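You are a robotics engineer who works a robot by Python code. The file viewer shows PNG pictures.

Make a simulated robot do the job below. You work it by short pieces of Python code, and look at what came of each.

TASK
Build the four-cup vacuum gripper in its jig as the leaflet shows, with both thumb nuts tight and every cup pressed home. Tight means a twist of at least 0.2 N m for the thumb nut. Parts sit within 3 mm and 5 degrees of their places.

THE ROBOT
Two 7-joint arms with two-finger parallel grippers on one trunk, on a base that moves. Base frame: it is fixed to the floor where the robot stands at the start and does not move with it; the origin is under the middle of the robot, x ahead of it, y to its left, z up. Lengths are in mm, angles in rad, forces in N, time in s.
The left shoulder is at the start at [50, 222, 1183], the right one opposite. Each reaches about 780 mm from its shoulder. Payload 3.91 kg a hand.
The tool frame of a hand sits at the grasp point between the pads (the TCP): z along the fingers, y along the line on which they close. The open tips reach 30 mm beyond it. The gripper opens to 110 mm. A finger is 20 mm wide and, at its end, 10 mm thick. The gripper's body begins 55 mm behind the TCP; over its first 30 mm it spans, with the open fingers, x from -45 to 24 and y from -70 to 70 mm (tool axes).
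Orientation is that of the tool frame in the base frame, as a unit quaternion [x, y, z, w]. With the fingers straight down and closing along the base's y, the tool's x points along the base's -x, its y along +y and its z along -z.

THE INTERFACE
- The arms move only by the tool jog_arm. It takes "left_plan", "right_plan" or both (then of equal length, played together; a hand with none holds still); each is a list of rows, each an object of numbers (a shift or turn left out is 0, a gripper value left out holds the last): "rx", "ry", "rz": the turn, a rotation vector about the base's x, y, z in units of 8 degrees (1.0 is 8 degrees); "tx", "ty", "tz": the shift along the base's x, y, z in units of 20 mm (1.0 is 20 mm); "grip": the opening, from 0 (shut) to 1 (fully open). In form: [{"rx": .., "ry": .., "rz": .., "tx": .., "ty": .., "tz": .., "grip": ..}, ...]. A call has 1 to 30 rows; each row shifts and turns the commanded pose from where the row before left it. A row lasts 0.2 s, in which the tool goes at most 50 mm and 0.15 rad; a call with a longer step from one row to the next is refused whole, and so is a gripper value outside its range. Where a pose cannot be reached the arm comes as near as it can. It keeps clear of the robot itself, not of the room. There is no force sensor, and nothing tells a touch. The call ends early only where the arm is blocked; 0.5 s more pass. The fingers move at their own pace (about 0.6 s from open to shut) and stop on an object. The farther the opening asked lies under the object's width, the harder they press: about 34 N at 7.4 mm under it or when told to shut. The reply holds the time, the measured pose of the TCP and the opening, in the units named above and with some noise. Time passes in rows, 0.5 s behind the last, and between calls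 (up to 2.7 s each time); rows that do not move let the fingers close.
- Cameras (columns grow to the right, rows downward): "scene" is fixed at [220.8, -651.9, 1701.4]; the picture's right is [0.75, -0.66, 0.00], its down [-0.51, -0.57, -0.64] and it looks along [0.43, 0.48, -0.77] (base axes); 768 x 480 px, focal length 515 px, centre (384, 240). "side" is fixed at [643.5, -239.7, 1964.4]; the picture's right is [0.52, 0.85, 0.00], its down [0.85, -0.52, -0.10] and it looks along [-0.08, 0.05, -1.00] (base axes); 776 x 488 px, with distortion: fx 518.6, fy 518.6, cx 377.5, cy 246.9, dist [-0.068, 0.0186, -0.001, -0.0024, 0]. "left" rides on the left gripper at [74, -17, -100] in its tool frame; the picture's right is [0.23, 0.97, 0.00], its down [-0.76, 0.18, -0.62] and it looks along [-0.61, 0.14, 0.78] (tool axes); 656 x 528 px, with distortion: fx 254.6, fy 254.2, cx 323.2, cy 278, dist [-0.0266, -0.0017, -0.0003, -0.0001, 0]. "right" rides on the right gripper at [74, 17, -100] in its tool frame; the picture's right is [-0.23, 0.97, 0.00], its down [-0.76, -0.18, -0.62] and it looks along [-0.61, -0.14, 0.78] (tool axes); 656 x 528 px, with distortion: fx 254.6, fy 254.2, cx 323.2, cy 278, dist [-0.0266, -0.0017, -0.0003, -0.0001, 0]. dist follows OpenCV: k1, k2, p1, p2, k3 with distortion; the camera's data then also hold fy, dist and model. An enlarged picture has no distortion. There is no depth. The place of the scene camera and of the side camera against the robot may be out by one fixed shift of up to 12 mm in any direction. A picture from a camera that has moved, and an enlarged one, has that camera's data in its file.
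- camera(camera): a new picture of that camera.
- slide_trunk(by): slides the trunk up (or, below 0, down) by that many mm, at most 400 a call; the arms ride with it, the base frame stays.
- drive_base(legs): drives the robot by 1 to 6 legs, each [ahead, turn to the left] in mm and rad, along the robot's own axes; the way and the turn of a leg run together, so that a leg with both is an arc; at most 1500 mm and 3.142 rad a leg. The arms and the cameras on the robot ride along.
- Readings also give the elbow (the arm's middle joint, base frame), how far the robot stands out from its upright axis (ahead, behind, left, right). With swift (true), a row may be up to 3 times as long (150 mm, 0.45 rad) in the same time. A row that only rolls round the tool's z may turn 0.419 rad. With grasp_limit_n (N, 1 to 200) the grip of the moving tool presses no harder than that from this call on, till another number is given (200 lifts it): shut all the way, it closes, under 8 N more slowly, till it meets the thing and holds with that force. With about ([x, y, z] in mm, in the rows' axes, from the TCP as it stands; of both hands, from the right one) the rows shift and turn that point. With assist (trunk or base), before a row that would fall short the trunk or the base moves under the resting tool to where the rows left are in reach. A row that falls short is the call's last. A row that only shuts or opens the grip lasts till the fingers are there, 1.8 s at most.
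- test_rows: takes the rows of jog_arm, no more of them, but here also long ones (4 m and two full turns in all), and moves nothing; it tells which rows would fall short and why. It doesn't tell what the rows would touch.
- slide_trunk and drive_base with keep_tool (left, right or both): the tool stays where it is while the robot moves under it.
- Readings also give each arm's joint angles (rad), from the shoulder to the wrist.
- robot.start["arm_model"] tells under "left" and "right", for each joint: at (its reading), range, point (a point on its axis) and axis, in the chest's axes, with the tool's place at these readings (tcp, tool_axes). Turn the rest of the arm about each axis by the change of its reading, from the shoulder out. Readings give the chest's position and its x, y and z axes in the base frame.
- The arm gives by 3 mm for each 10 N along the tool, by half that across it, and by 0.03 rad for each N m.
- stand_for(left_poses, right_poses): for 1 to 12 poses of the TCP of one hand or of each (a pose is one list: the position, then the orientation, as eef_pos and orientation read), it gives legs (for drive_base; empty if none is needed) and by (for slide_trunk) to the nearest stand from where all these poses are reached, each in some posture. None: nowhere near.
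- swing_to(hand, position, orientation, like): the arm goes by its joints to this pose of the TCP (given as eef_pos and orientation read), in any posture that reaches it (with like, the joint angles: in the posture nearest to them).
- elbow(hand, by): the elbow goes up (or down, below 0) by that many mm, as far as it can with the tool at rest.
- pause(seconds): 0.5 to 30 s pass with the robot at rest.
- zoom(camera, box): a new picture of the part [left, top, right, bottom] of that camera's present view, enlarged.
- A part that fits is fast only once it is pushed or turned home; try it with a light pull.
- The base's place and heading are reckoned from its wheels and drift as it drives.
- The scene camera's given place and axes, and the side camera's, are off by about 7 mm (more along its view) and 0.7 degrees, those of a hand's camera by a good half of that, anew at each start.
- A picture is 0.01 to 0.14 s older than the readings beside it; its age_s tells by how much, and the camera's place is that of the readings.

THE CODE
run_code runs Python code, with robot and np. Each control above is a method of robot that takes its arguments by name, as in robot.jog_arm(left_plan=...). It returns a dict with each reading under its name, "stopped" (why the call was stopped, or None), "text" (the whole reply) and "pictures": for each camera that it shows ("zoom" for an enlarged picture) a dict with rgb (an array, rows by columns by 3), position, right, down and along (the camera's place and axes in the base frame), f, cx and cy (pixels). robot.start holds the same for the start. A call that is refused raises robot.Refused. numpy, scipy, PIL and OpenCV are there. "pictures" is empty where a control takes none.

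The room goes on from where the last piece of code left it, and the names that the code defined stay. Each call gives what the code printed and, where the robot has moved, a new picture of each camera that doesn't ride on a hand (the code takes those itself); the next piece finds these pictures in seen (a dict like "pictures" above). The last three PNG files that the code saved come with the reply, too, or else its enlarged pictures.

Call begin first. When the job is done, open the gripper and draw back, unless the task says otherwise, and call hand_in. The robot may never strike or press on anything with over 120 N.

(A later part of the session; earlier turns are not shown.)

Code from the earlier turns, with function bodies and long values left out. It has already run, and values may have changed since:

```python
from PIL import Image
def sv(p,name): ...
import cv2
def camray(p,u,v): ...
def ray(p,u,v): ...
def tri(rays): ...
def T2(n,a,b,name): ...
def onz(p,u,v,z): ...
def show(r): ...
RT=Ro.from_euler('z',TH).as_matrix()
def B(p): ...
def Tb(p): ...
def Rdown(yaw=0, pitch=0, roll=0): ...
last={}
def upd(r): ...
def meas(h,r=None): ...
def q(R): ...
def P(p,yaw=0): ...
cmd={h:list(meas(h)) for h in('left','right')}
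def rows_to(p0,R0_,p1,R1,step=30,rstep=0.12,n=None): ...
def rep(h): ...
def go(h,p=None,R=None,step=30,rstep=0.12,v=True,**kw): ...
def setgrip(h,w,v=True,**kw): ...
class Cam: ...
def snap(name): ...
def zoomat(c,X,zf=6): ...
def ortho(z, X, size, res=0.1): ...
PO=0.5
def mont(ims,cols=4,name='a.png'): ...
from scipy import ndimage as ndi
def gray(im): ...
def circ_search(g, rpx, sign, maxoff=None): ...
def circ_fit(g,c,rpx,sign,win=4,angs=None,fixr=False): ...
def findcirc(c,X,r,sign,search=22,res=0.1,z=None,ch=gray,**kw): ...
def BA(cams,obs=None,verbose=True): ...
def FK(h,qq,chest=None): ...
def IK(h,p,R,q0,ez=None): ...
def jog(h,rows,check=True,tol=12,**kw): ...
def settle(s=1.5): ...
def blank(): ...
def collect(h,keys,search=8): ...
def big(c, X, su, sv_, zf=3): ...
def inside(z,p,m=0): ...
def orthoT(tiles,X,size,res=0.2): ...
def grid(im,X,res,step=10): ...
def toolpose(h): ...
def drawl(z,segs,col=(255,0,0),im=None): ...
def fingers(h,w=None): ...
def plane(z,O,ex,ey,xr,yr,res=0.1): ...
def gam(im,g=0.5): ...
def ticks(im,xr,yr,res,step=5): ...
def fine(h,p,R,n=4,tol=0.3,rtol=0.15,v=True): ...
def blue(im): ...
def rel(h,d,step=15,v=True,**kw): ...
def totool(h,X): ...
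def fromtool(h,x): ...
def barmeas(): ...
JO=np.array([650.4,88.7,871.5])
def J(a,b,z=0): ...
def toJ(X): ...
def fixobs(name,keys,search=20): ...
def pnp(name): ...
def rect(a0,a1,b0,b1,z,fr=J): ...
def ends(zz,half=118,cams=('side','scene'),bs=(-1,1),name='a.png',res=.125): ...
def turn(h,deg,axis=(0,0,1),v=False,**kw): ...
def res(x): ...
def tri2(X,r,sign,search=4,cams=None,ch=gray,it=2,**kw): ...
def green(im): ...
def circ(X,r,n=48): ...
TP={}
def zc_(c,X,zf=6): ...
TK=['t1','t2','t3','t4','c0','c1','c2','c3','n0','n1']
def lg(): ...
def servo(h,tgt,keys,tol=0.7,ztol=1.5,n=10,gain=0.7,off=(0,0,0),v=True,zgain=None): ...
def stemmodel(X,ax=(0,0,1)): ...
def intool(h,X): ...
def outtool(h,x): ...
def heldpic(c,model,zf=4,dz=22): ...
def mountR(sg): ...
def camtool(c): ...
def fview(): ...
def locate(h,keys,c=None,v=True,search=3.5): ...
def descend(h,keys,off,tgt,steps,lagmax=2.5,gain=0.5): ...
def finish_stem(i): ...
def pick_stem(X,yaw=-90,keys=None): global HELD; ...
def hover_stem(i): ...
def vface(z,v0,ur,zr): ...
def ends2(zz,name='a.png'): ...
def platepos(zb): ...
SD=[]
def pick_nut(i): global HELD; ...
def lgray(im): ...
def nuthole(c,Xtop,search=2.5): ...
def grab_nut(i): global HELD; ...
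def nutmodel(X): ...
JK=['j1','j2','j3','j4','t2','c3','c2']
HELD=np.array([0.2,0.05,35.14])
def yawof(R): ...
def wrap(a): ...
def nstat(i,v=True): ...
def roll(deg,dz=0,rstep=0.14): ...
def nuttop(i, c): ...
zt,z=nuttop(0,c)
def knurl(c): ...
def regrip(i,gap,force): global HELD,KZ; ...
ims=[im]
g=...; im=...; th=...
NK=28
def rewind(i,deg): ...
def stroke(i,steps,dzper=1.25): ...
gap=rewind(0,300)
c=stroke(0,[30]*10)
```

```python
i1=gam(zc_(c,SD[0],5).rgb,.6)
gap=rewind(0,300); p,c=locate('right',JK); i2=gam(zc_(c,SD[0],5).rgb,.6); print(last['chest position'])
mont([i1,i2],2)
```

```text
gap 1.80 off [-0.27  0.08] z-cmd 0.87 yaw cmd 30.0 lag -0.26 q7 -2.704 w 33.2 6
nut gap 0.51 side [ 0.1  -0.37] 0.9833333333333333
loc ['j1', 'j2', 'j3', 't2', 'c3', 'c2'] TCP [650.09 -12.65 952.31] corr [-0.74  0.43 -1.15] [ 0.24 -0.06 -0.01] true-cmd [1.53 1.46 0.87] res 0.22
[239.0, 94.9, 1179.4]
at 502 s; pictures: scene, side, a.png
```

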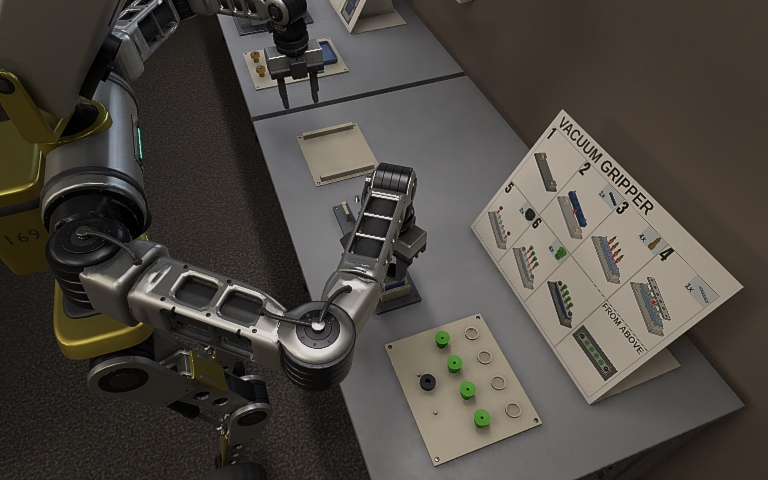

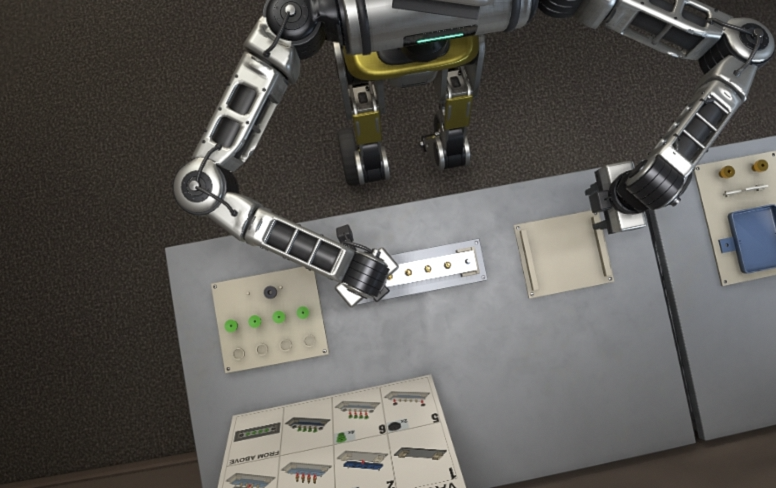

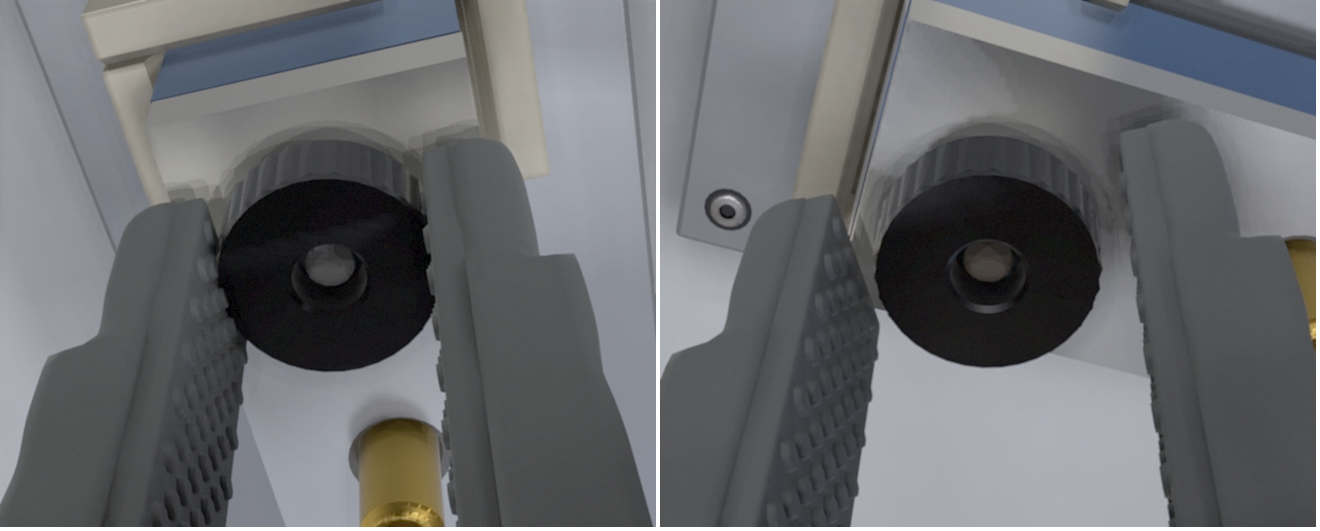

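```python
def stroke(i,steps,dzper=1.25,stop=2):
    im,ph0,am,g,th=knurl(None); ims=[im]; print('knurl %.2f'%ph0,end=' '); nstat(i); ns=0; tot=0
    for s in steps:
        roll(-s,-s/360*dzper*(ns==0)); tot+=s; settle(.5); im,ph,am,g,th=knurl(None); ims.append(im)
        d=(ph-ph0+180/NK)%(360/NK)-180/NK; ph0=ph
        print('dk %.2f amp %.1f'%(d,am),end=' '); b,c=nstat(i)
        ns=ns+1 if abs(d)>1.5 else 0
        if ns>=stop: break
    mont([gam(i_,.5) for i_ in ims],3); return tot,ns
regrip(0,0.5,15); tot,ns=stroke(0,[17]*18); print(tot,ns)
```

```text
servo err [-0.22 -0.1   0.12] tries 1 tilt [-0.07  0.19]
HELD [ 0.    0.   35.21] 25.1
knurl 2.05 gap 0.50 off [-0.06 -0.46] z-cmd 0.63 yaw cmd 30.0 lag -0.33 q7 -2.704 w 25.1 6
dk 0.20 amp 4.8 gap -0.44 off [ 0.05 -0.5 ] z-cmd -0.25 yaw cmd 13.0 lag -0.76 q7 -2.402 w 25.1 4
dk -0.40 amp 5.2 gap -0.62 off [ 0.07 -0.7 ] z-cmd -0.38 yaw cmd -4.0 lag -0.69 q7 -2.108 w 25.1 4
dk -0.07 amp 6.4 gap -0.30 off [ 0.03 -0.76] z-cmd 0.00 yaw cmd -21.0 lag -0.46 q7 -1.815 w 25.1 3
dk -0.29 amp 7.4 gap -2.15 off [ 0.2  -2.28] z-cmd -1.79 yaw cmd -38.0 lag -0.50 q7 -1.517 w 25.1 2
dk 0.06 amp 6.4 gap -2.86 off [-0.42 -2.76] z-cmd -2.44 yaw cmd -55.0 lag -0.55 q7 -1.223 w 25.1 2
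dk -0.45 amp 9.5 no marks
Traceback (most recent call last):
  File "code62", line 11, in <module>
    regrip(0,0.5,15); tot,ns=stroke(0,[17]*18); print(tot,ns)
                             ~~~~~~^^^^^^^^^^^
  File "code62", line 7, in stroke
    print('dk %.2f amp %.1f'%(d,am),end=' '); b,c=nstat(i)
                                                  ~~~~~^^^
  File "code57", line 8, in nstat
    if v: print('gap %.2f'%(b[2]-JO[2]-44),'off',(b-SD[i])[:2],'z-cmd %.2f'%(p[2]-Tb(cmd['right'][0])[2]),'yaw cmd %.1f lag %.2f'%(yc,wrap(yt-yc)),'q7',last['right_joint angles'][6],'w',last['right_grip_width'],len(TP['rightk']))
                                                                             ~^^^
TypeError: 'NoneType' object is not subscriptable
at 514 s; pictures: scene, side, 2915_zoom.png, 2916_zoom.png, 2917_zoom.png
```

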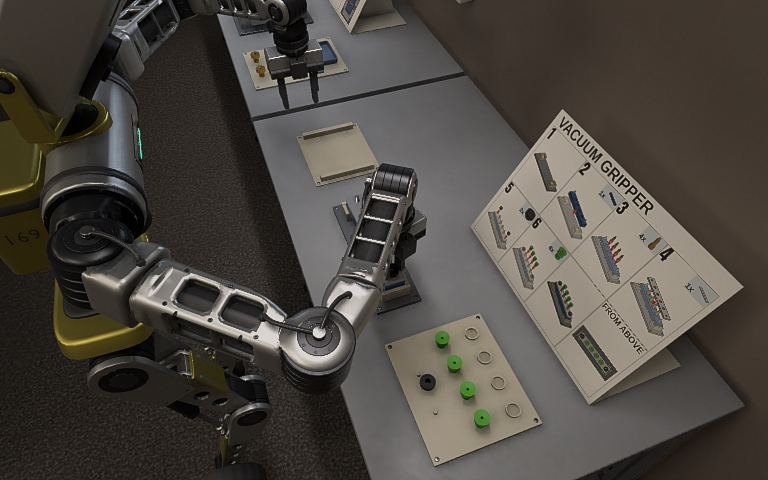

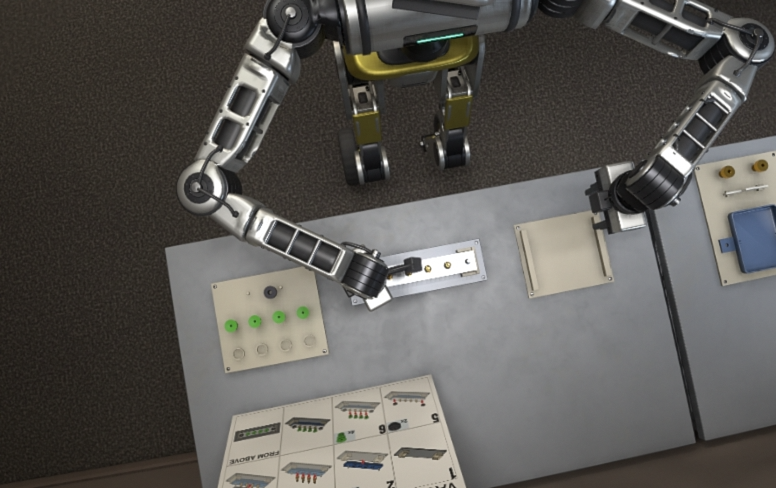

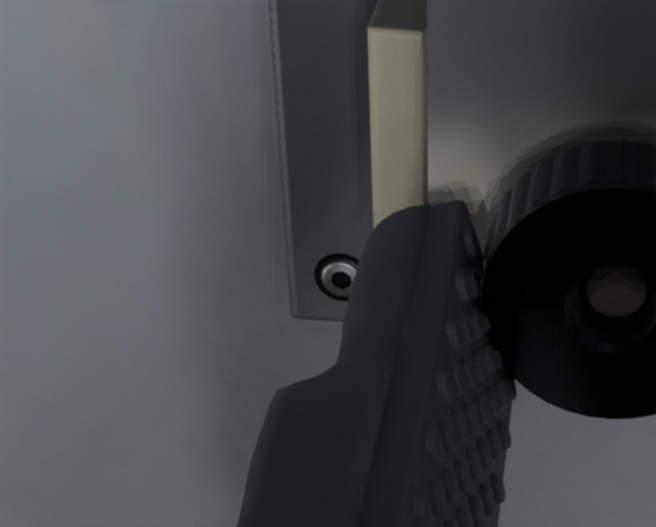

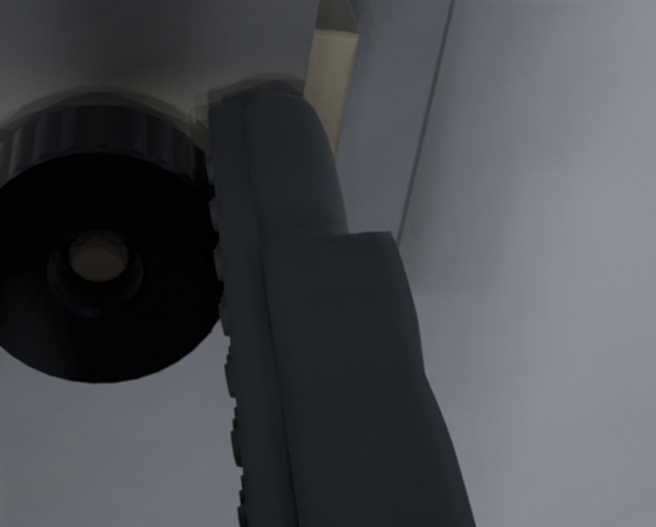

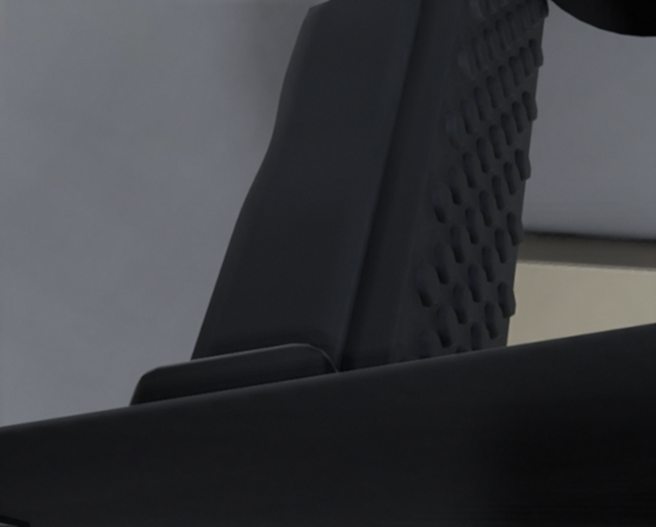

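```python
def lagstat():
    c=snap('right'); pt,Rt=camtool(c); yc=yawof(RT.T@cmd['right'][1])
    print('yaw cmd %.1f lag %.2f'%(yc,wrap(yawof(Rt)-yc)),'q7',last['right_joint angles'][6],'w',last['right_grip_width'],'pos',pt-Tb(cmd['right'][0]),'chest z',last['chest position'][2]); return c
def stroke(i,steps,dzper=1.25,stop=2):
    im,ph0,am,g,th=knurl(None); ims=[im]; print('knurl %.2f'%ph0,end=' '); lagstat(); ns=0; tot=0
    for s in steps:
        roll(-s,-s/360*dzper*(ns==0)); tot+=s; settle(.5); im,ph,am,g,th=knurl(None); ims.append(im)
        d=(ph-ph0+180/NK)%(360/NK)-180/NK; ph0=ph
        print('dk %.2f amp %.1f'%(d,am),end=' '); lagstat()
        ns=ns+1 if abs(d)>1.5 else 0
        if ns>=stop: break
    mont([gam(i_,.5) for i_ in ims],3); return tot,ns
tot,ns=stroke(0,[17]*12); print(tot,ns)
```

```text
knurl 1.07 yaw cmd -72.0 lag -0.55 q7 -0.93 w 25.1 pos [ 2.82 -0.17  1.94] chest z 1179.4
dk -0.06 amp 7.3 yaw cmd -89.0 lag -0.60 q7 -0.634 w 25.1 pos [2.9  1.18 2.73] chest z 1184.8
dk 0.33 amp 6.3 yaw cmd -106.0 lag -0.71 q7 -0.335 w 25.1 pos [2.43 1.1  2.8 ] chest z 1184.8
dk 0.26 amp 5.2 yaw cmd -123.0 lag -0.71 q7 -0.042 w 25.1 pos [2.38 0.08 1.2 ] chest z 1184.8
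dk 0.14 amp 4.5 yaw cmd -140.0 lag -0.57 q7 0.253 w 25.1 pos [1.89 1.23 2.24] chest z 1184.8
dk 0.16 amp 3.6 yaw cmd -157.0 lag -0.54 q7 0.55 w 25.1 pos [2.54 0.16 2.83] chest z 1184.8
dk -0.35 amp 3.5 yaw cmd -174.0 lag -0.58 q7 0.843 w 25.1 pos [1.46 0.95 2.85] chest z 1184.8
dk -0.63 amp 5.6 yaw cmd 169.0 lag -0.66 q7 1.143 w 25.1 pos [2.39 1.28 1.68] chest z 1184.8
dk 0.14 amp 5.8 yaw cmd 152.0 lag -0.82 q7 1.436 w 25.1 pos [2.09 1.22 2.22] chest z 1184.8
dk 0.15 amp 5.5 yaw cmd 135.0 lag -0.62 q7 1.735 w 25.1 pos [2.11 1.51 3.49] chest z 1181.7
dk 0.05 amp 4.6 yaw cmd 118.0 lag -0.87 q7 2.033 w 25.1 pos [1.43 1.22 2.16] chest z 1181.7
dk -0.52 amp 5.3 yaw cmd 101.0 lag -1.07 q7 2.33 w 25.1 pos [2.43 1.01 2.65] chest z 1181.7
dk -0.54 amp 5.9 yaw cmd 84.0 lag -0.78 q7 2.618 w 25.1 pos [1.6  2.   2.25] chest z 1181.7
204 0
at 532 s; pictures: scene, side, a.png
```

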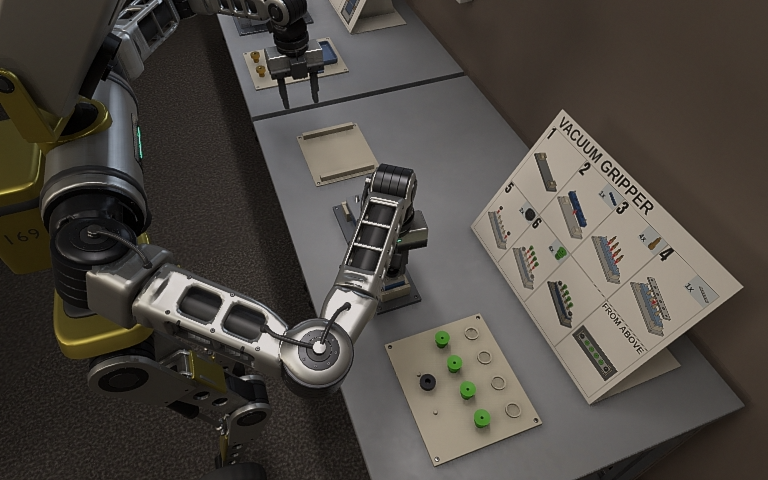

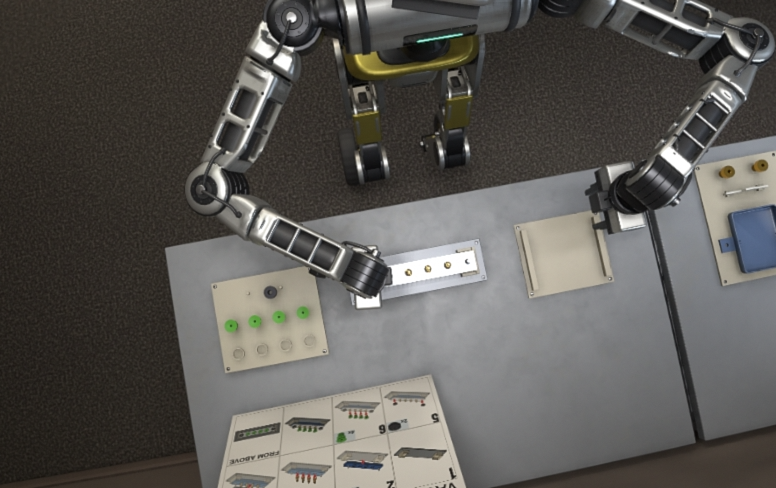

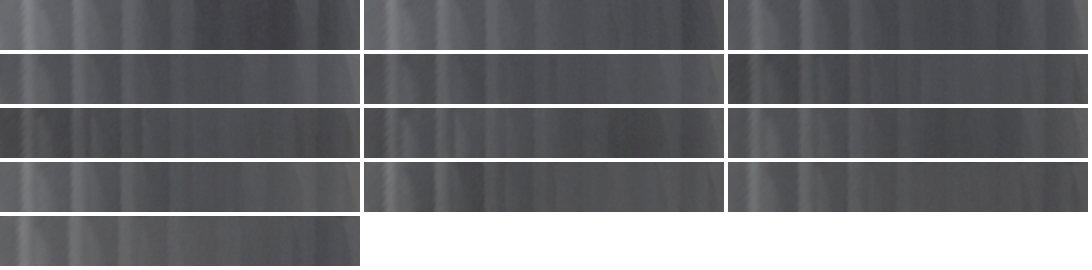

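```python
gap=rewind(0,306); p,c=locate('right',JK); i2=gam(zc_(c,SD[0],6).rgb,.6); Image.fromarray(i2).save('b.png')
regrip(0,max(gap,0),15); tot,ns=stroke(0,[17]*18); print(tot,ns)
```

```text
gap 0.62 off [0.41 0.  ] z-cmd 1.81 yaw cmd 30.0 lag -0.71 q7 -2.702 w 32.9 6
nut gap -0.64 side [ 0.09 -0.33] 0.9833333333333333
loc ['j1', 'j2', 'j3', 't2', 'c3', 'c2'] TCP [650.76 -12.81 951.34] corr [ 0.18 -0.01 -1.4 ] [ 0.2  -0.07  0.02] true-cmd [2.02 1.27 1.81] res 0.23
servo err [ 0.35 -0.11  0.67] tries 1 tilt [-0.02  0.33]
HELD [ 0.    0.   34.77] 25.2
knurl -5.31 yaw cmd 30.0 lag -0.81 q7 -2.702 w 25.2 pos [3.18 0.62 2.55] chest z 1184.9
dk -5.46 amp 3.4 yaw cmd 13.0 lag -0.63 q7 -2.405 w 25.1 pos [2.15 1.13 2.84] chest z 1184.2
dk -0.52 amp 3.9 yaw cmd -4.0 lag -0.49 q7 -2.114 w 25.2 pos [2.86 0.27 3.18] chest z 1184.2
dk -0.28 amp 5.6 yaw cmd -21.0 lag -0.49 q7 -1.812 w 25.2 pos [1.86 0.54 2.93] chest z 1184.2
dk -0.03 amp 6.1 yaw cmd -38.0 lag -0.59 q7 -1.515 w 25.2 pos [1.95 1.31 3.07] chest z 1184.2
dk -0.29 amp 5.4 yaw cmd -55.0 lag -0.47 q7 -1.223 w 25.2 pos [2.29 1.4  3.85] chest z 1184.2
dk -0.33 amp 7.8 yaw cmd -72.0 lag -0.50 q7 -0.929 w 25.2 pos [2.66 0.54 4.05] chest z 1184.2
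dk -0.13 amp 6.9 yaw cmd -89.0 lag -0.84 q7 -0.625 w 25.2 pos [0.29 0.5  4.08] chest z 1184.2
dk 0.03 amp 5.0 yaw cmd -106.0 lag -0.59 q7 -0.335 w 25.2 pos [1.81 0.03 3.76] chest z 1185.7
dk 0.04 amp 4.0 yaw cmd -123.0 lag -0.74 q7 -0.038 w 25.2 pos [2.44 0.22 2.97] chest z 1185.7
dk -0.07 amp 3.5 yaw cmd -140.0 lag -0.84 q7 0.26 w 25.2 pos [1.34 0.98 3.65] chest z 1185.7
dk -0.23 amp 2.7 yaw cmd -157.0 lag -0.72 q7 0.55 w 25.2 pos [2.66 0.14 2.04] chest z 1185.7
dk -0.11 amp 2.8 yaw cmd -174.0 lag -0.90 q7 0.85 w 25.1 pos [1.61 0.96 3.13] chest z 1185.7
dk 0.06 amp 4.9 yaw cmd 169.0 lag -0.69 q7 1.14 w 25.1 pos [1.08 1.2  3.11] chest z 1185.7
dk -0.25 amp 5.3 yaw cmd 152.0 lag -0.66 q7 1.431 w 25.1 pos [1.28 2.5  4.23] chest z 1185.7
dk -0.05 amp 4.5 yaw cmd 135.0 lag -0.52 q7 1.724 w 25.2 pos [ 1.11 -0.09  2.66] chest z 1185.7
dk -3.26 amp 3.8 yaw cmd 118.0 lag -0.69 q7 2.026 w 25.2 pos [2.73 1.23 4.93] chest z 1185.8
dk -2.08 amp 4.2 yaw cmd 101.0 lag -0.66 q7 2.32 w 25.5 pos [1.98 1.27 5.15] chest z 1185.8
289 2
at 570 s; pictures: scene, side, b.png, a.png
```

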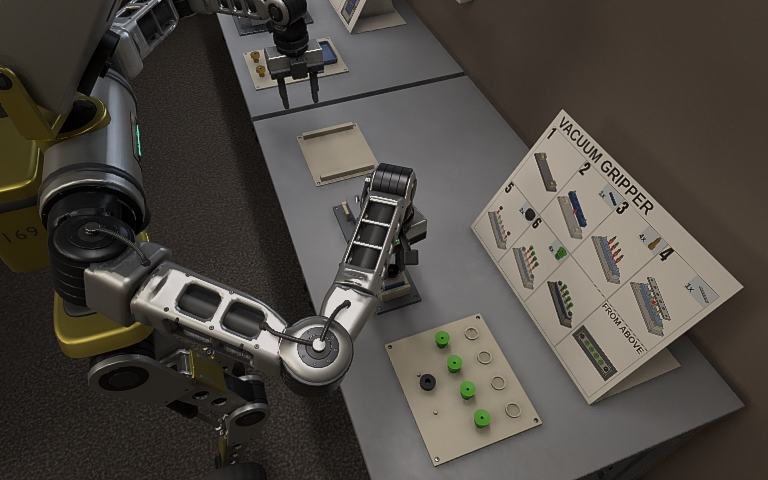

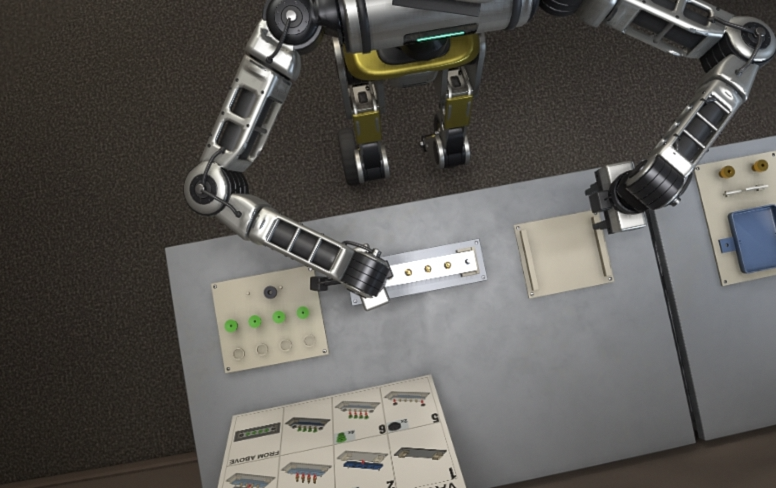

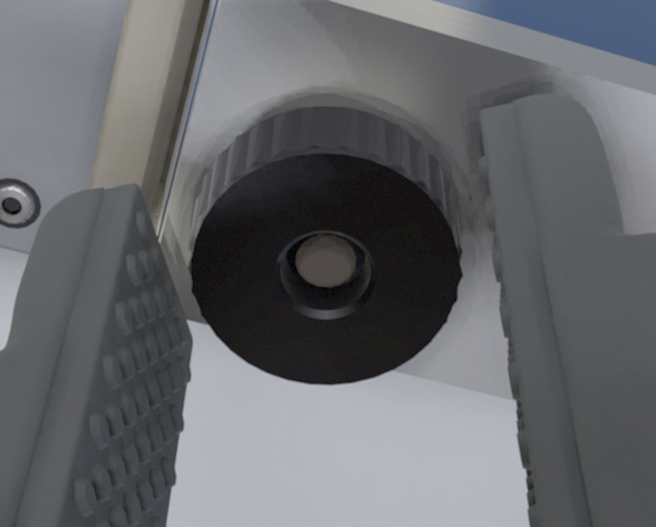

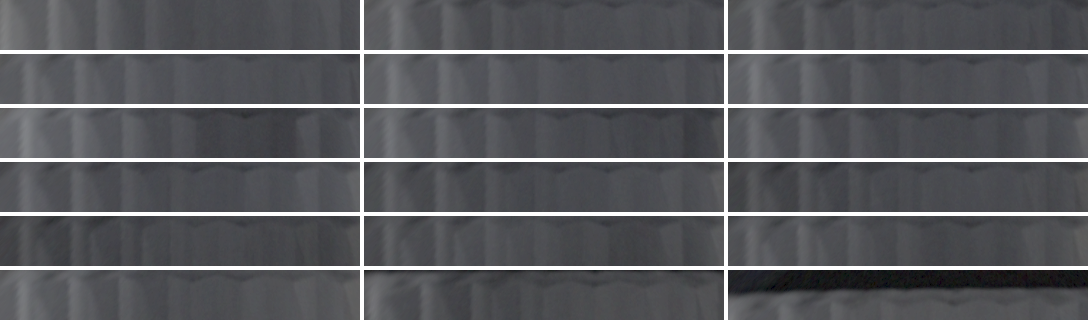

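```python
c=snap('right'); i1=gam(zoomat(c,camtool(c)[0]+[0,0,-20],5).rgb,.6)
gap=rewind(0,289); p,c=locate('right',JK); i2=gam(zc_(c,SD[0],5).rgb,.6); mont([i1,i2],2,'b.png')
def fstroke(i,steps):
    im,ph0,am,g,th=knurl(None); ims=[im]; nstat(i); y0=yawof(TP['right'][1]); tot=0; slip=0
    for s in steps:
        roll(-s); tot+=s; settle(.5); im,ph,am,g,th=knurl(None); ims.append(im)
        d=(ph-ph0+180/NK)%(360/NK)-180/NK; ph0=ph; slip+=d
        p,c=locate('right',JK,v=False); c_=snap('right')
        print('cmd %d hand %.2f'%(tot,wrap(y0-yawof(TP['right'][1]))),'lag %.2f'%(tot-wrap(y0-yawof(TP['right'][1]))),'dk %.2f slip %.1f amp %.1f'%(d,slip,am),'q7',last['right_joint angles'][6],'w',last['right_grip_width'],len(TP['rightk']))
    mont([gam(i_,.5) for i_ in ims],3)
regrip(0,gap,20); fstroke(0,[4]*6)
```

```text
gap 0.69 off [0.04 0.56] z-cmd 2.83 yaw cmd 30.0 lag -0.60 q7 -2.697 w 33.2 6
nut gap -2.04 side [ 0.06 -0.22] 1.0
loc ['j1', 'j2', 'j3', 't2', 'c3', 'c2'] TCP [650.27 -12.18 950.96] corr [ 0.32 -0.08 -1.48] [ 0.19 -0.09  0.09] true-cmd [1.82 1.76 2.83] res 0.25
servo err [-0.36  0.09 -0.16] tries 2 tilt [0.28 0.25]
HELD [ 0.    0.   34.93] 24.4
gap -2.04 off [-0.06 -0.27] z-cmd 2.56 yaw cmd 30.0 lag -0.70 q7 -2.697 w 24.4 6
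cmd 4 hand 3.93 lag 0.07 dk -4.03 slip -4.0 amp 5.8 q7 -2.628 w 24.6 6
cmd 8 hand 7.75 lag 0.25 dk -1.73 slip -5.8 amp 5.1 q7 -2.562 w 24.6 5
cmd 12 hand 11.59 lag 0.41 dk -0.65 slip -6.4 amp 4.7 q7 -2.494 w 24.6 5
cmd 16 hand 15.87 lag 0.13 dk -0.67 slip -7.1 amp 4.6 q7 -2.421 w 24.6 4
cmd 20 hand 19.65 lag 0.35 dk -0.70 slip -7.8 amp 4.0 q7 -2.356 w 24.6 4
cmd 24 hand 23.64 lag 0.36 dk -0.64 slip -8.4 amp 4.3 q7 -2.286 w 24.7 4
at 590 s; pictures: scene, side, b.png, a.png
```

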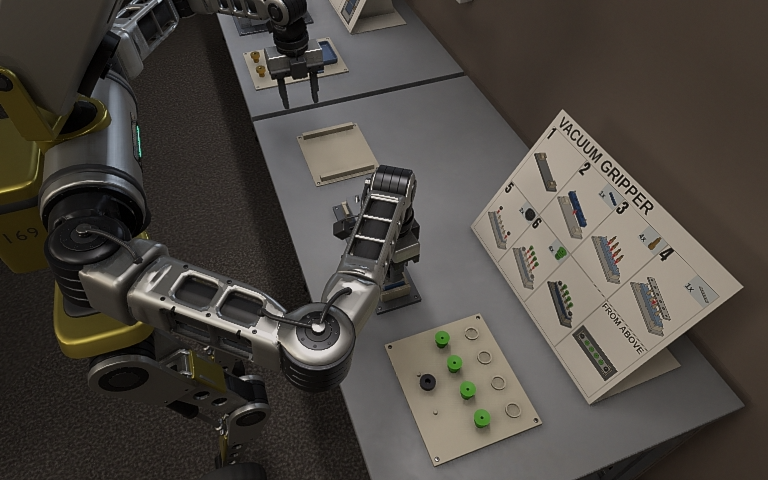

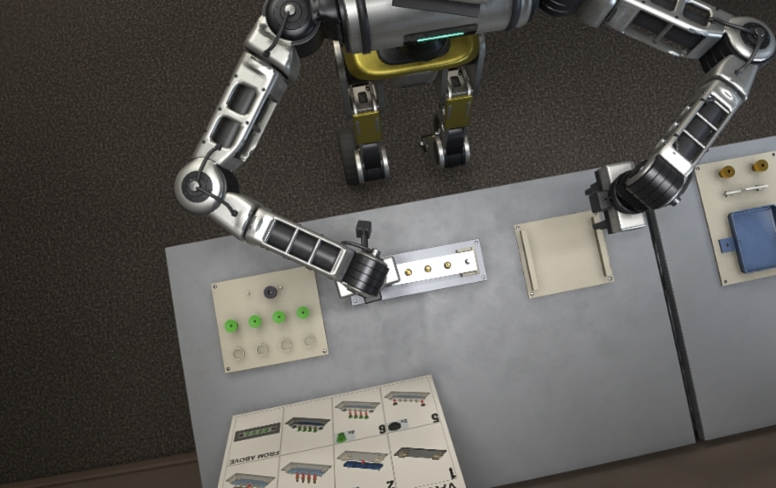

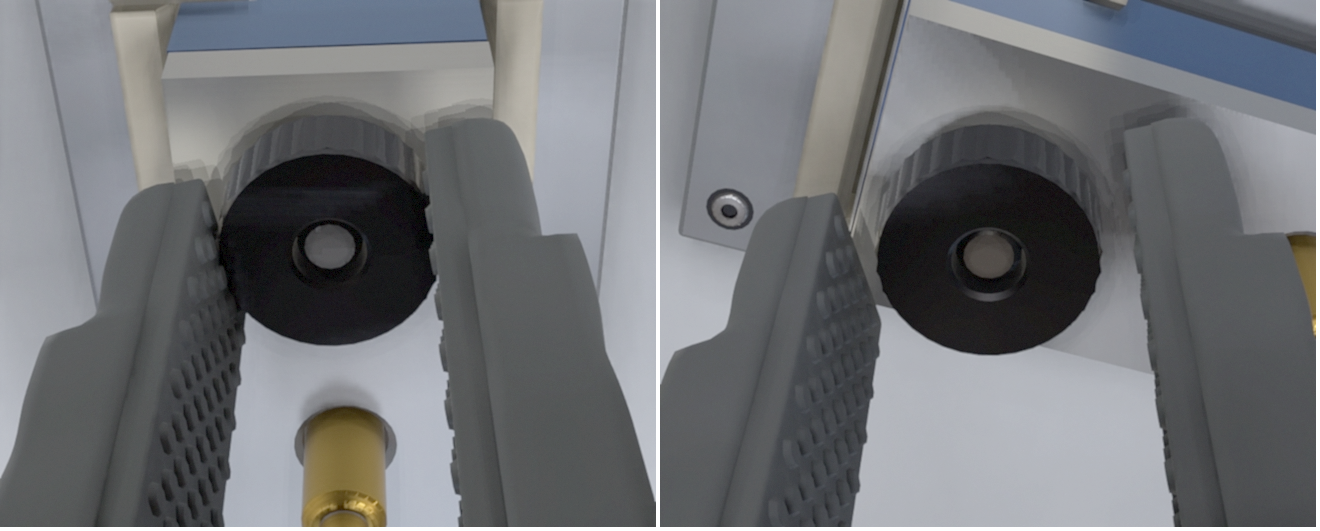

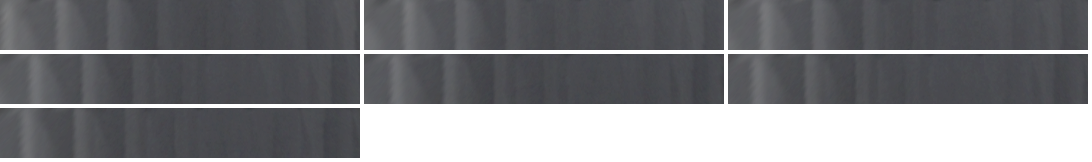

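```python
fstroke(0,[4]*10)
```

```text
gap -2.83 off [ 0.25 -0.69] z-cmd 1.76 yaw cmd 6.0 lag -0.34 q7 -2.286 w 24.7 4
cmd 4 hand 4.00 lag -0.00 dk -1.45 slip -1.5 amp 5.1 q7 -2.217 w 24.7 4
cmd 8 hand 8.21 lag -0.21 dk -4.24 slip -5.7 amp 4.9 q7 -2.143 w 25.0 3
cmd 12 hand 12.17 lag -0.17 dk -3.85 slip -9.5 amp 4.9 q7 -2.075 w 25.4 2
cmd 16 hand 16.14 lag -0.14 dk -4.40 slip -13.9 amp 4.6 q7 -2.004 w 25.4 4
cmd 20 hand 20.10 lag -0.10 dk -4.19 slip -18.1 amp 5.2 q7 -1.936 w 25.3 4
cmd 24 hand 24.31 lag -0.31 dk -4.58 slip -22.7 amp 5.3 q7 -1.862 w 24.9 3
cmd 28 hand 28.38 lag -0.38 dk -3.92 slip -26.6 amp 5.4 q7 -1.794 w 24.7 2
cmd 32 hand 32.17 lag -0.17 dk -3.74 slip -30.4 amp 6.0 q7 -1.728 w 24.7 2
cmd 36 hand 36.24 lag -0.24 dk -3.97 slip -34.3 amp 6.1 q7 -1.658 w 24.8 2
cmd 40 hand 40.25 lag -0.25 dk -4.00 slip -38.3 amp 6.1 q7 -1.587 w 25.2 2
at 600 s; pictures: scene, side, a.png
```

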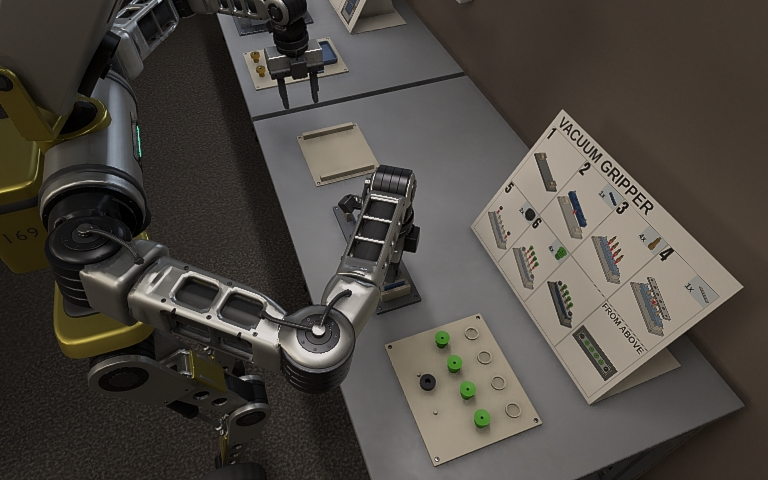

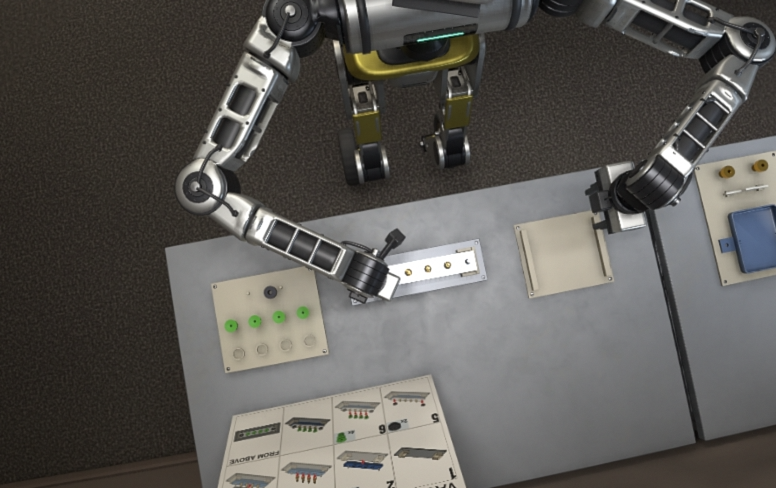

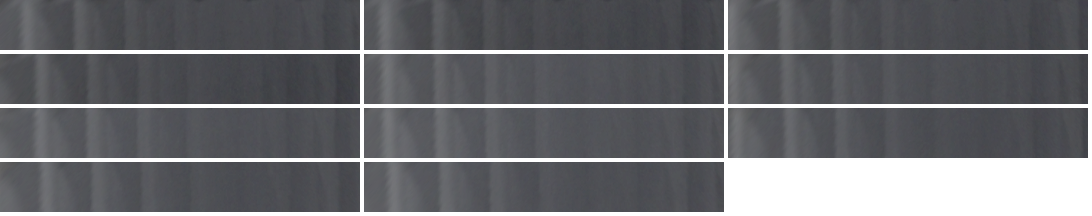

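```python
gap=rewind(0,64+8)
regrip(0,-2.5,200); fstroke(0,[4]*12)
```

```text
gap -2.05 off [ 0.24 -0.14] z-cmd 2.54 yaw cmd 38.0 lag -0.65 q7 -2.841 w 33.2 5
nut gap -2.34 side [-0.01  0.03] 0.9833333333333333
servo err [ 0.14 -0.34  0.27] tries 0 tilt [0.16 0.34]
HELD [ 0.   0.  35.4] 24.2
gap -2.50 off [0.13 0.04] z-cmd 2.56 yaw cmd 38.0 lag -0.67 q7 -2.841 w 24.2 5
cmd 4 hand 3.76 lag 0.24 dk -4.42 slip -4.4 amp 5.4 q7 -2.773 w 24.2 6
cmd 8 hand 7.75 lag 0.25 dk -0.34 slip -4.8 amp 5.7 q7 -2.704 w 24.2 6
cmd 12 hand 11.72 lag 0.28 dk -0.64 slip -5.4 amp 4.5 q7 -2.635 w 24.2 6
cmd 16 hand 15.56 lag 0.44 dk -0.50 slip -5.9 amp 4.5 q7 -2.569 w 24.2 6
cmd 20 hand 19.56 lag 0.44 dk -0.38 slip -6.3 amp 4.4 q7 -2.499 w 24.9 5
cmd 24 hand 23.58 lag 0.42 dk -0.41 slip -6.7 amp 4.1 q7 -2.429 w 24.9 3
cmd 28 hand 27.55 lag 0.45 dk -0.31 slip -7.0 amp 4.0 q7 -2.361 w 24.9 4
cmd 32 hand 31.90 lag 0.10 dk -2.07 slip -9.1 amp 4.5 q7 -2.285 w 24.8 4
cmd 36 hand 35.90 lag 0.10 dk -4.03 slip -13.1 amp 4.2 q7 -2.215 w 24.9 4
cmd 40 hand 39.60 lag 0.40 dk -4.63 slip -17.7 amp 4.3 q7 -2.152 w 25.1 4
cmd 44 hand 43.75 lag 0.25 dk -4.34 slip -22.1 amp 4.5 q7 -2.08 w 25.1 3
cmd 48 hand 48.11 lag -0.11 dk -1.92 slip -24.0 amp 5.8 q7 -2.002 w 24.5 1
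at 619 s; pictures: scene, side, a.png
```

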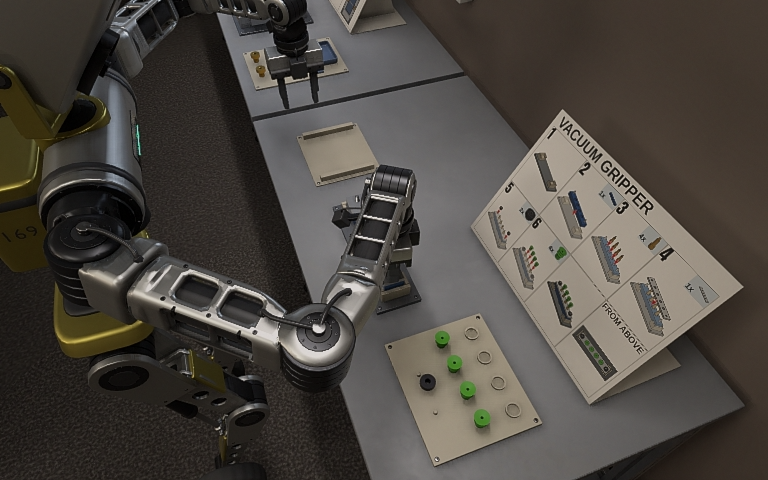

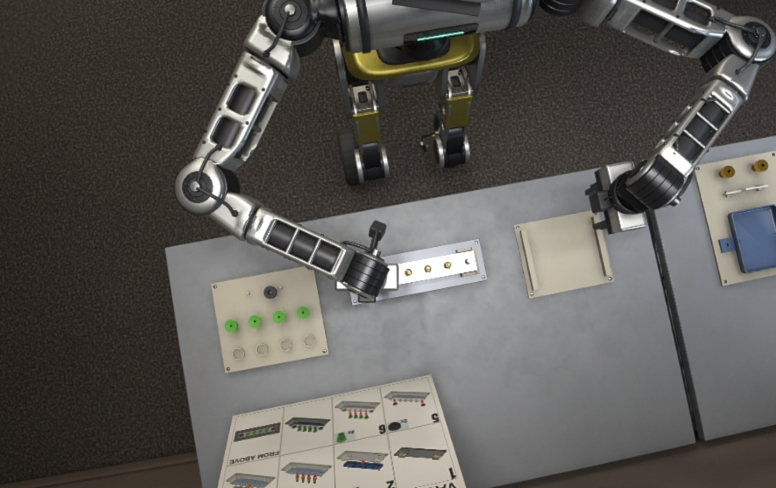

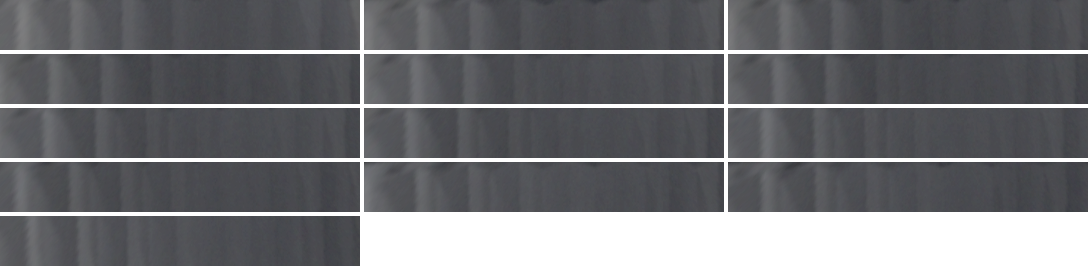

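```python
gap=rewind(0,48)
regrip(0,-2.5,200); fstroke(0,[4]*16)
```

```text
gap -2.27 off [-0.28  0.26] z-cmd 2.79 yaw cmd 38.0 lag -0.68 q7 -2.838 w 32.6 6
nut gap -2.55 side [ 0.01 -0.02] 0.9833333333333333
servo err [-0.34  0.22  0.53] tries 0 tilt [0.08 0.07]
HELD [ 0.    0.   35.61] 24.6
gap -2.50 off [-0.06  0.04] z-cmd 2.78 yaw cmd 38.0 lag -0.64 q7 -2.84 w 24.6 6
cmd 4 hand 3.88 lag 0.12 dk -3.71 slip -3.7 amp 6.0 q7 -2.772 w 24.8 6
cmd 8 hand 7.53 lag 0.47 dk -3.53 slip -7.2 amp 6.0 q7 -2.709 w 24.8 6
cmd 12 hand 11.89 lag 0.11 dk -4.29 slip -11.5 amp 5.4 q7 -2.634 w 25.1 6
cmd 16 hand 15.70 lag 0.30 dk -3.93 slip -15.5 amp 5.6 q7 -2.567 w 25.1 6
cmd 20 hand 19.99 lag 0.01 dk -4.73 slip -20.2 amp 4.9 q7 -2.492 w 25.0 5
cmd 24 hand 24.19 lag -0.19 dk -4.61 slip -24.8 amp 4.8 q7 -2.421 w 24.2 3
cmd 28 hand 28.00 lag -0.00 dk -4.01 slip -28.8 amp 4.1 q7 -2.354 w 24.5 4
cmd 32 hand 31.51 lag 0.49 dk -3.23 slip -32.0 amp 4.7 q7 -2.293 w 24.5 4
cmd 36 hand 35.83 lag 0.17 dk -3.99 slip -36.0 amp 4.6 q7 -2.218 w 24.9 4
cmd 40 hand 39.78 lag 0.22 dk -3.78 slip -39.8 amp 4.9 q7 -2.145 w 25.0 4
cmd 44 hand 43.94 lag 0.06 dk -4.02 slip -43.8 amp 5.1 q7 -2.073 w 25.0 4
cmd 48 hand 47.81 lag 0.19 dk -3.89 slip -47.7 amp 4.9 q7 -2.005 w 25.0 4
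cmd 52 hand 52.11 lag -0.11 dk -4.58 slip -52.3 amp 5.1 q7 -1.932 w 24.5 4
cmd 56 hand 55.91 lag 0.09 dk -4.04 slip -56.3 amp 5.8 q7 -1.866 w 24.3 3
cmd 60 hand 59.91 lag 0.09 dk -3.72 slip -60.1 amp 5.7 q7 -1.798 w 24.4 2
cmd 64 hand 63.74 lag 0.26 dk -3.34 slip -63.4 amp 6.0 q7 -1.731 w 24.7 2
at 640 s; pictures: scene, side, a.png
```

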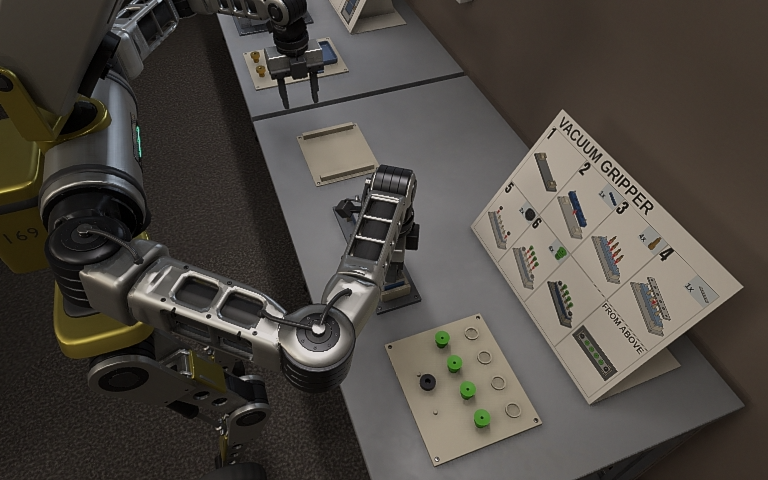

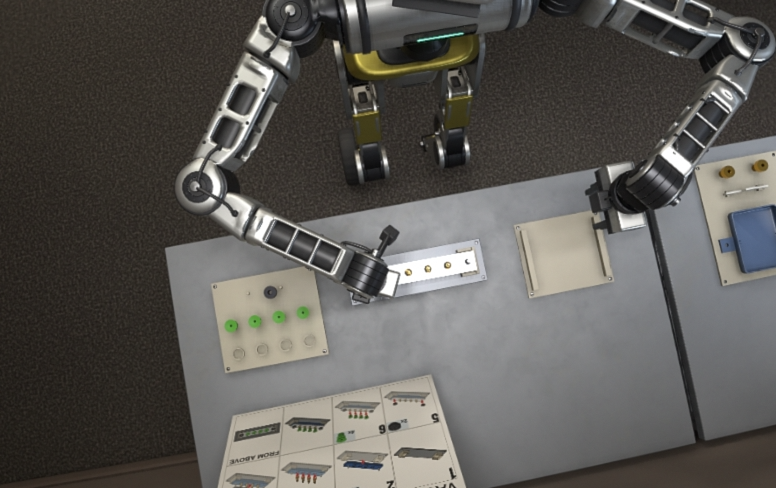

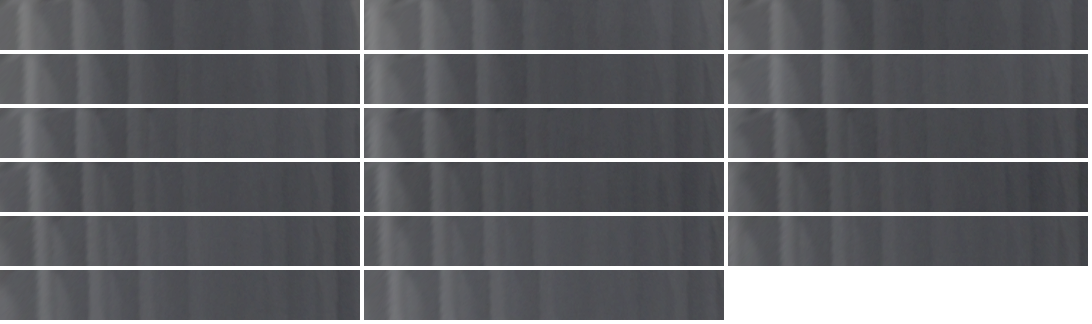

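```python
def springback(i,deg):
    setgrip('right',0,v=False,grasp_limit_n=200); settle(.5)
    k0=knurl(None)[1]
    roll(-deg); c1=snap('right'); w=last['right_grip_width']; q1=last['right_joint angles'][6]
    locate('right',JK,c=c1,v=False); y1=yawof(TP['right'][1]); ks=list(TP['rightk']); r1=yawof(camtool(c1)[1]); k1=knurl(None)[1]
    setgrip('right',31,v=False); settle(.5); p,c2=locate('right',ks,v=False); y2=yawof(TP['right'][1])
    s=wrap(y1-y2); print('turn',deg,'w',w,'slip %.1f'%((k1-k0+180/NK)%(360/NK)-180/NK),'spring-back %.2f deg = %.2f Nm'%(s,np.radians(s)/0.03),'q7',q1,last['right_joint angles'][6],len(ks),len(TP['rightk']))
setgrip('right',33,v=False); roll(70); settle(.5); roll(-2)
for d in(5,5,5,5,5,5,5,5): springback(0,d)
blank()
```

```text
turn 5 w 24.3 slip -5.0 spring-back 0.60 deg = 0.35 Nm q7 -2.831 -2.82 6 6
turn 5 w 24.7 slip -4.9 spring-back 0.70 deg = 0.41 Nm q7 -2.744 -2.733 6 6
turn 5 w 24.9 slip -4.8 spring-back 0.64 deg = 0.38 Nm q7 -2.653 -2.642 6 6
turn 5 w 25.2 slip -4.7 spring-back 0.21 deg = 0.12 Nm q7 -2.564 -2.562 6 5
turn 5 w 24.8 slip -4.9 spring-back 0.63 deg = 0.37 Nm q7 -2.48 -2.47 4 3
turn 5 w 24.6 slip -5.1 spring-back 0.12 deg = 0.07 Nm q7 -2.384 -2.382 4 4
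turn 5 w 24.2 slip -4.2 spring-back 0.57 deg = 0.33 Nm q7 -2.309 -2.299 4 4
turn 5 w 24.6 slip -4.5 spring-back 0.61 deg = 0.36 Nm q7 -2.218 -2.208 3 3
at 666 s; pictures: scene, side, z.png
```

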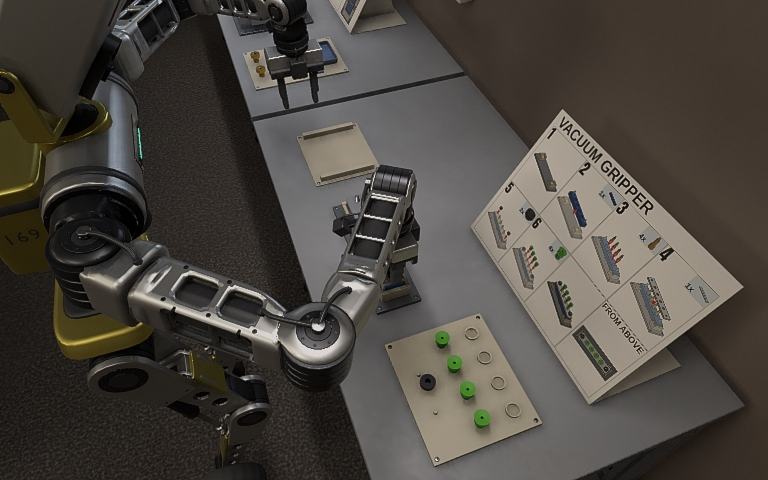

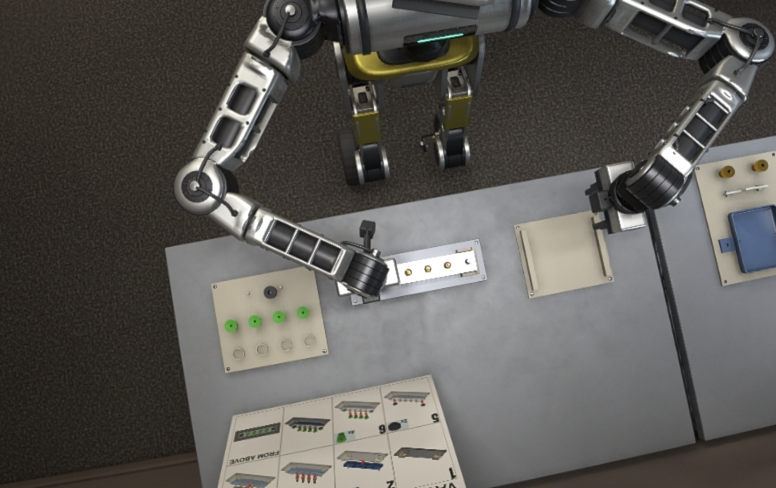

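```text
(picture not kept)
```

```python
setgrip('right',35,v=False); rel('right',[0,0,15],5,v=False); rel('right',[0,0,45],15,v=False)
i0=pick_nut(0); grab_nut(0); TK.remove('n0')
go('right',[SD[1][0]-1,SD[1][1]-1,1000],Rdown(30),step=25,v=False); rel('right',[0,0,-15],8); settle(1)
JK=['j1','j2','j3','j4','r1','r4','s3','s2','s1','u1']
p,c=locate('right',JK)
o=nuthole(c,outtool('right',HELD)+[0,0,16]); print(intool('right',o['X']-[0,0,16]),o['r'],o['fr'])
mont([c.rgb,gam(drawl(zc_(c,outtool('right',HELD)+[0,0,8],4.5),nutmodel(outtool('right',HELD))+[circ(SD[1],3.05)]),.7)],2)
```

```text
servo err [ 0.35 -0.23  0.24] tries 2 tilt [-0.22  0.33]
servo err [-0.1   0.07  0.56] tries 2 tilt [-0.3   0.32]
['t2', 'c1', 'c2', 'c3']
loc ['t2', 'c1', 'c2', 'c3'] TCP [ 635.6  -217.44  903.15] corr [-1.18  0.29 -2.01] [ 0.15  0.01 -0.12] true-cmd [0.09 0.78 3.27] res 0.12
held [ 0.27  0.88 35.36] 24.8 4.878769759505725 0.4
right T[650.73 192.43 988.4 ] err[0.89 2.35 3.4 ] rerr[ 0.   -0.   -0.65] w=24.8 q=[1.503, 0.14, -1.491, 1.381, -1.651, 1.628, -2.424] t=688.0
loc ['j3', 'r1', 'r4', 's2', 's1'] TCP [652.38 192.34 988.78] corr [-0.26  0.32  0.59] [ 0.08  0.03 -0.  ] true-cmd [2.53 2.26 3.78] res 0.49
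[-0.29  0.02 35.35] 4.9853141876622455 0.6444444444444445
at 689 s; pictures: scene, side, a.png
```

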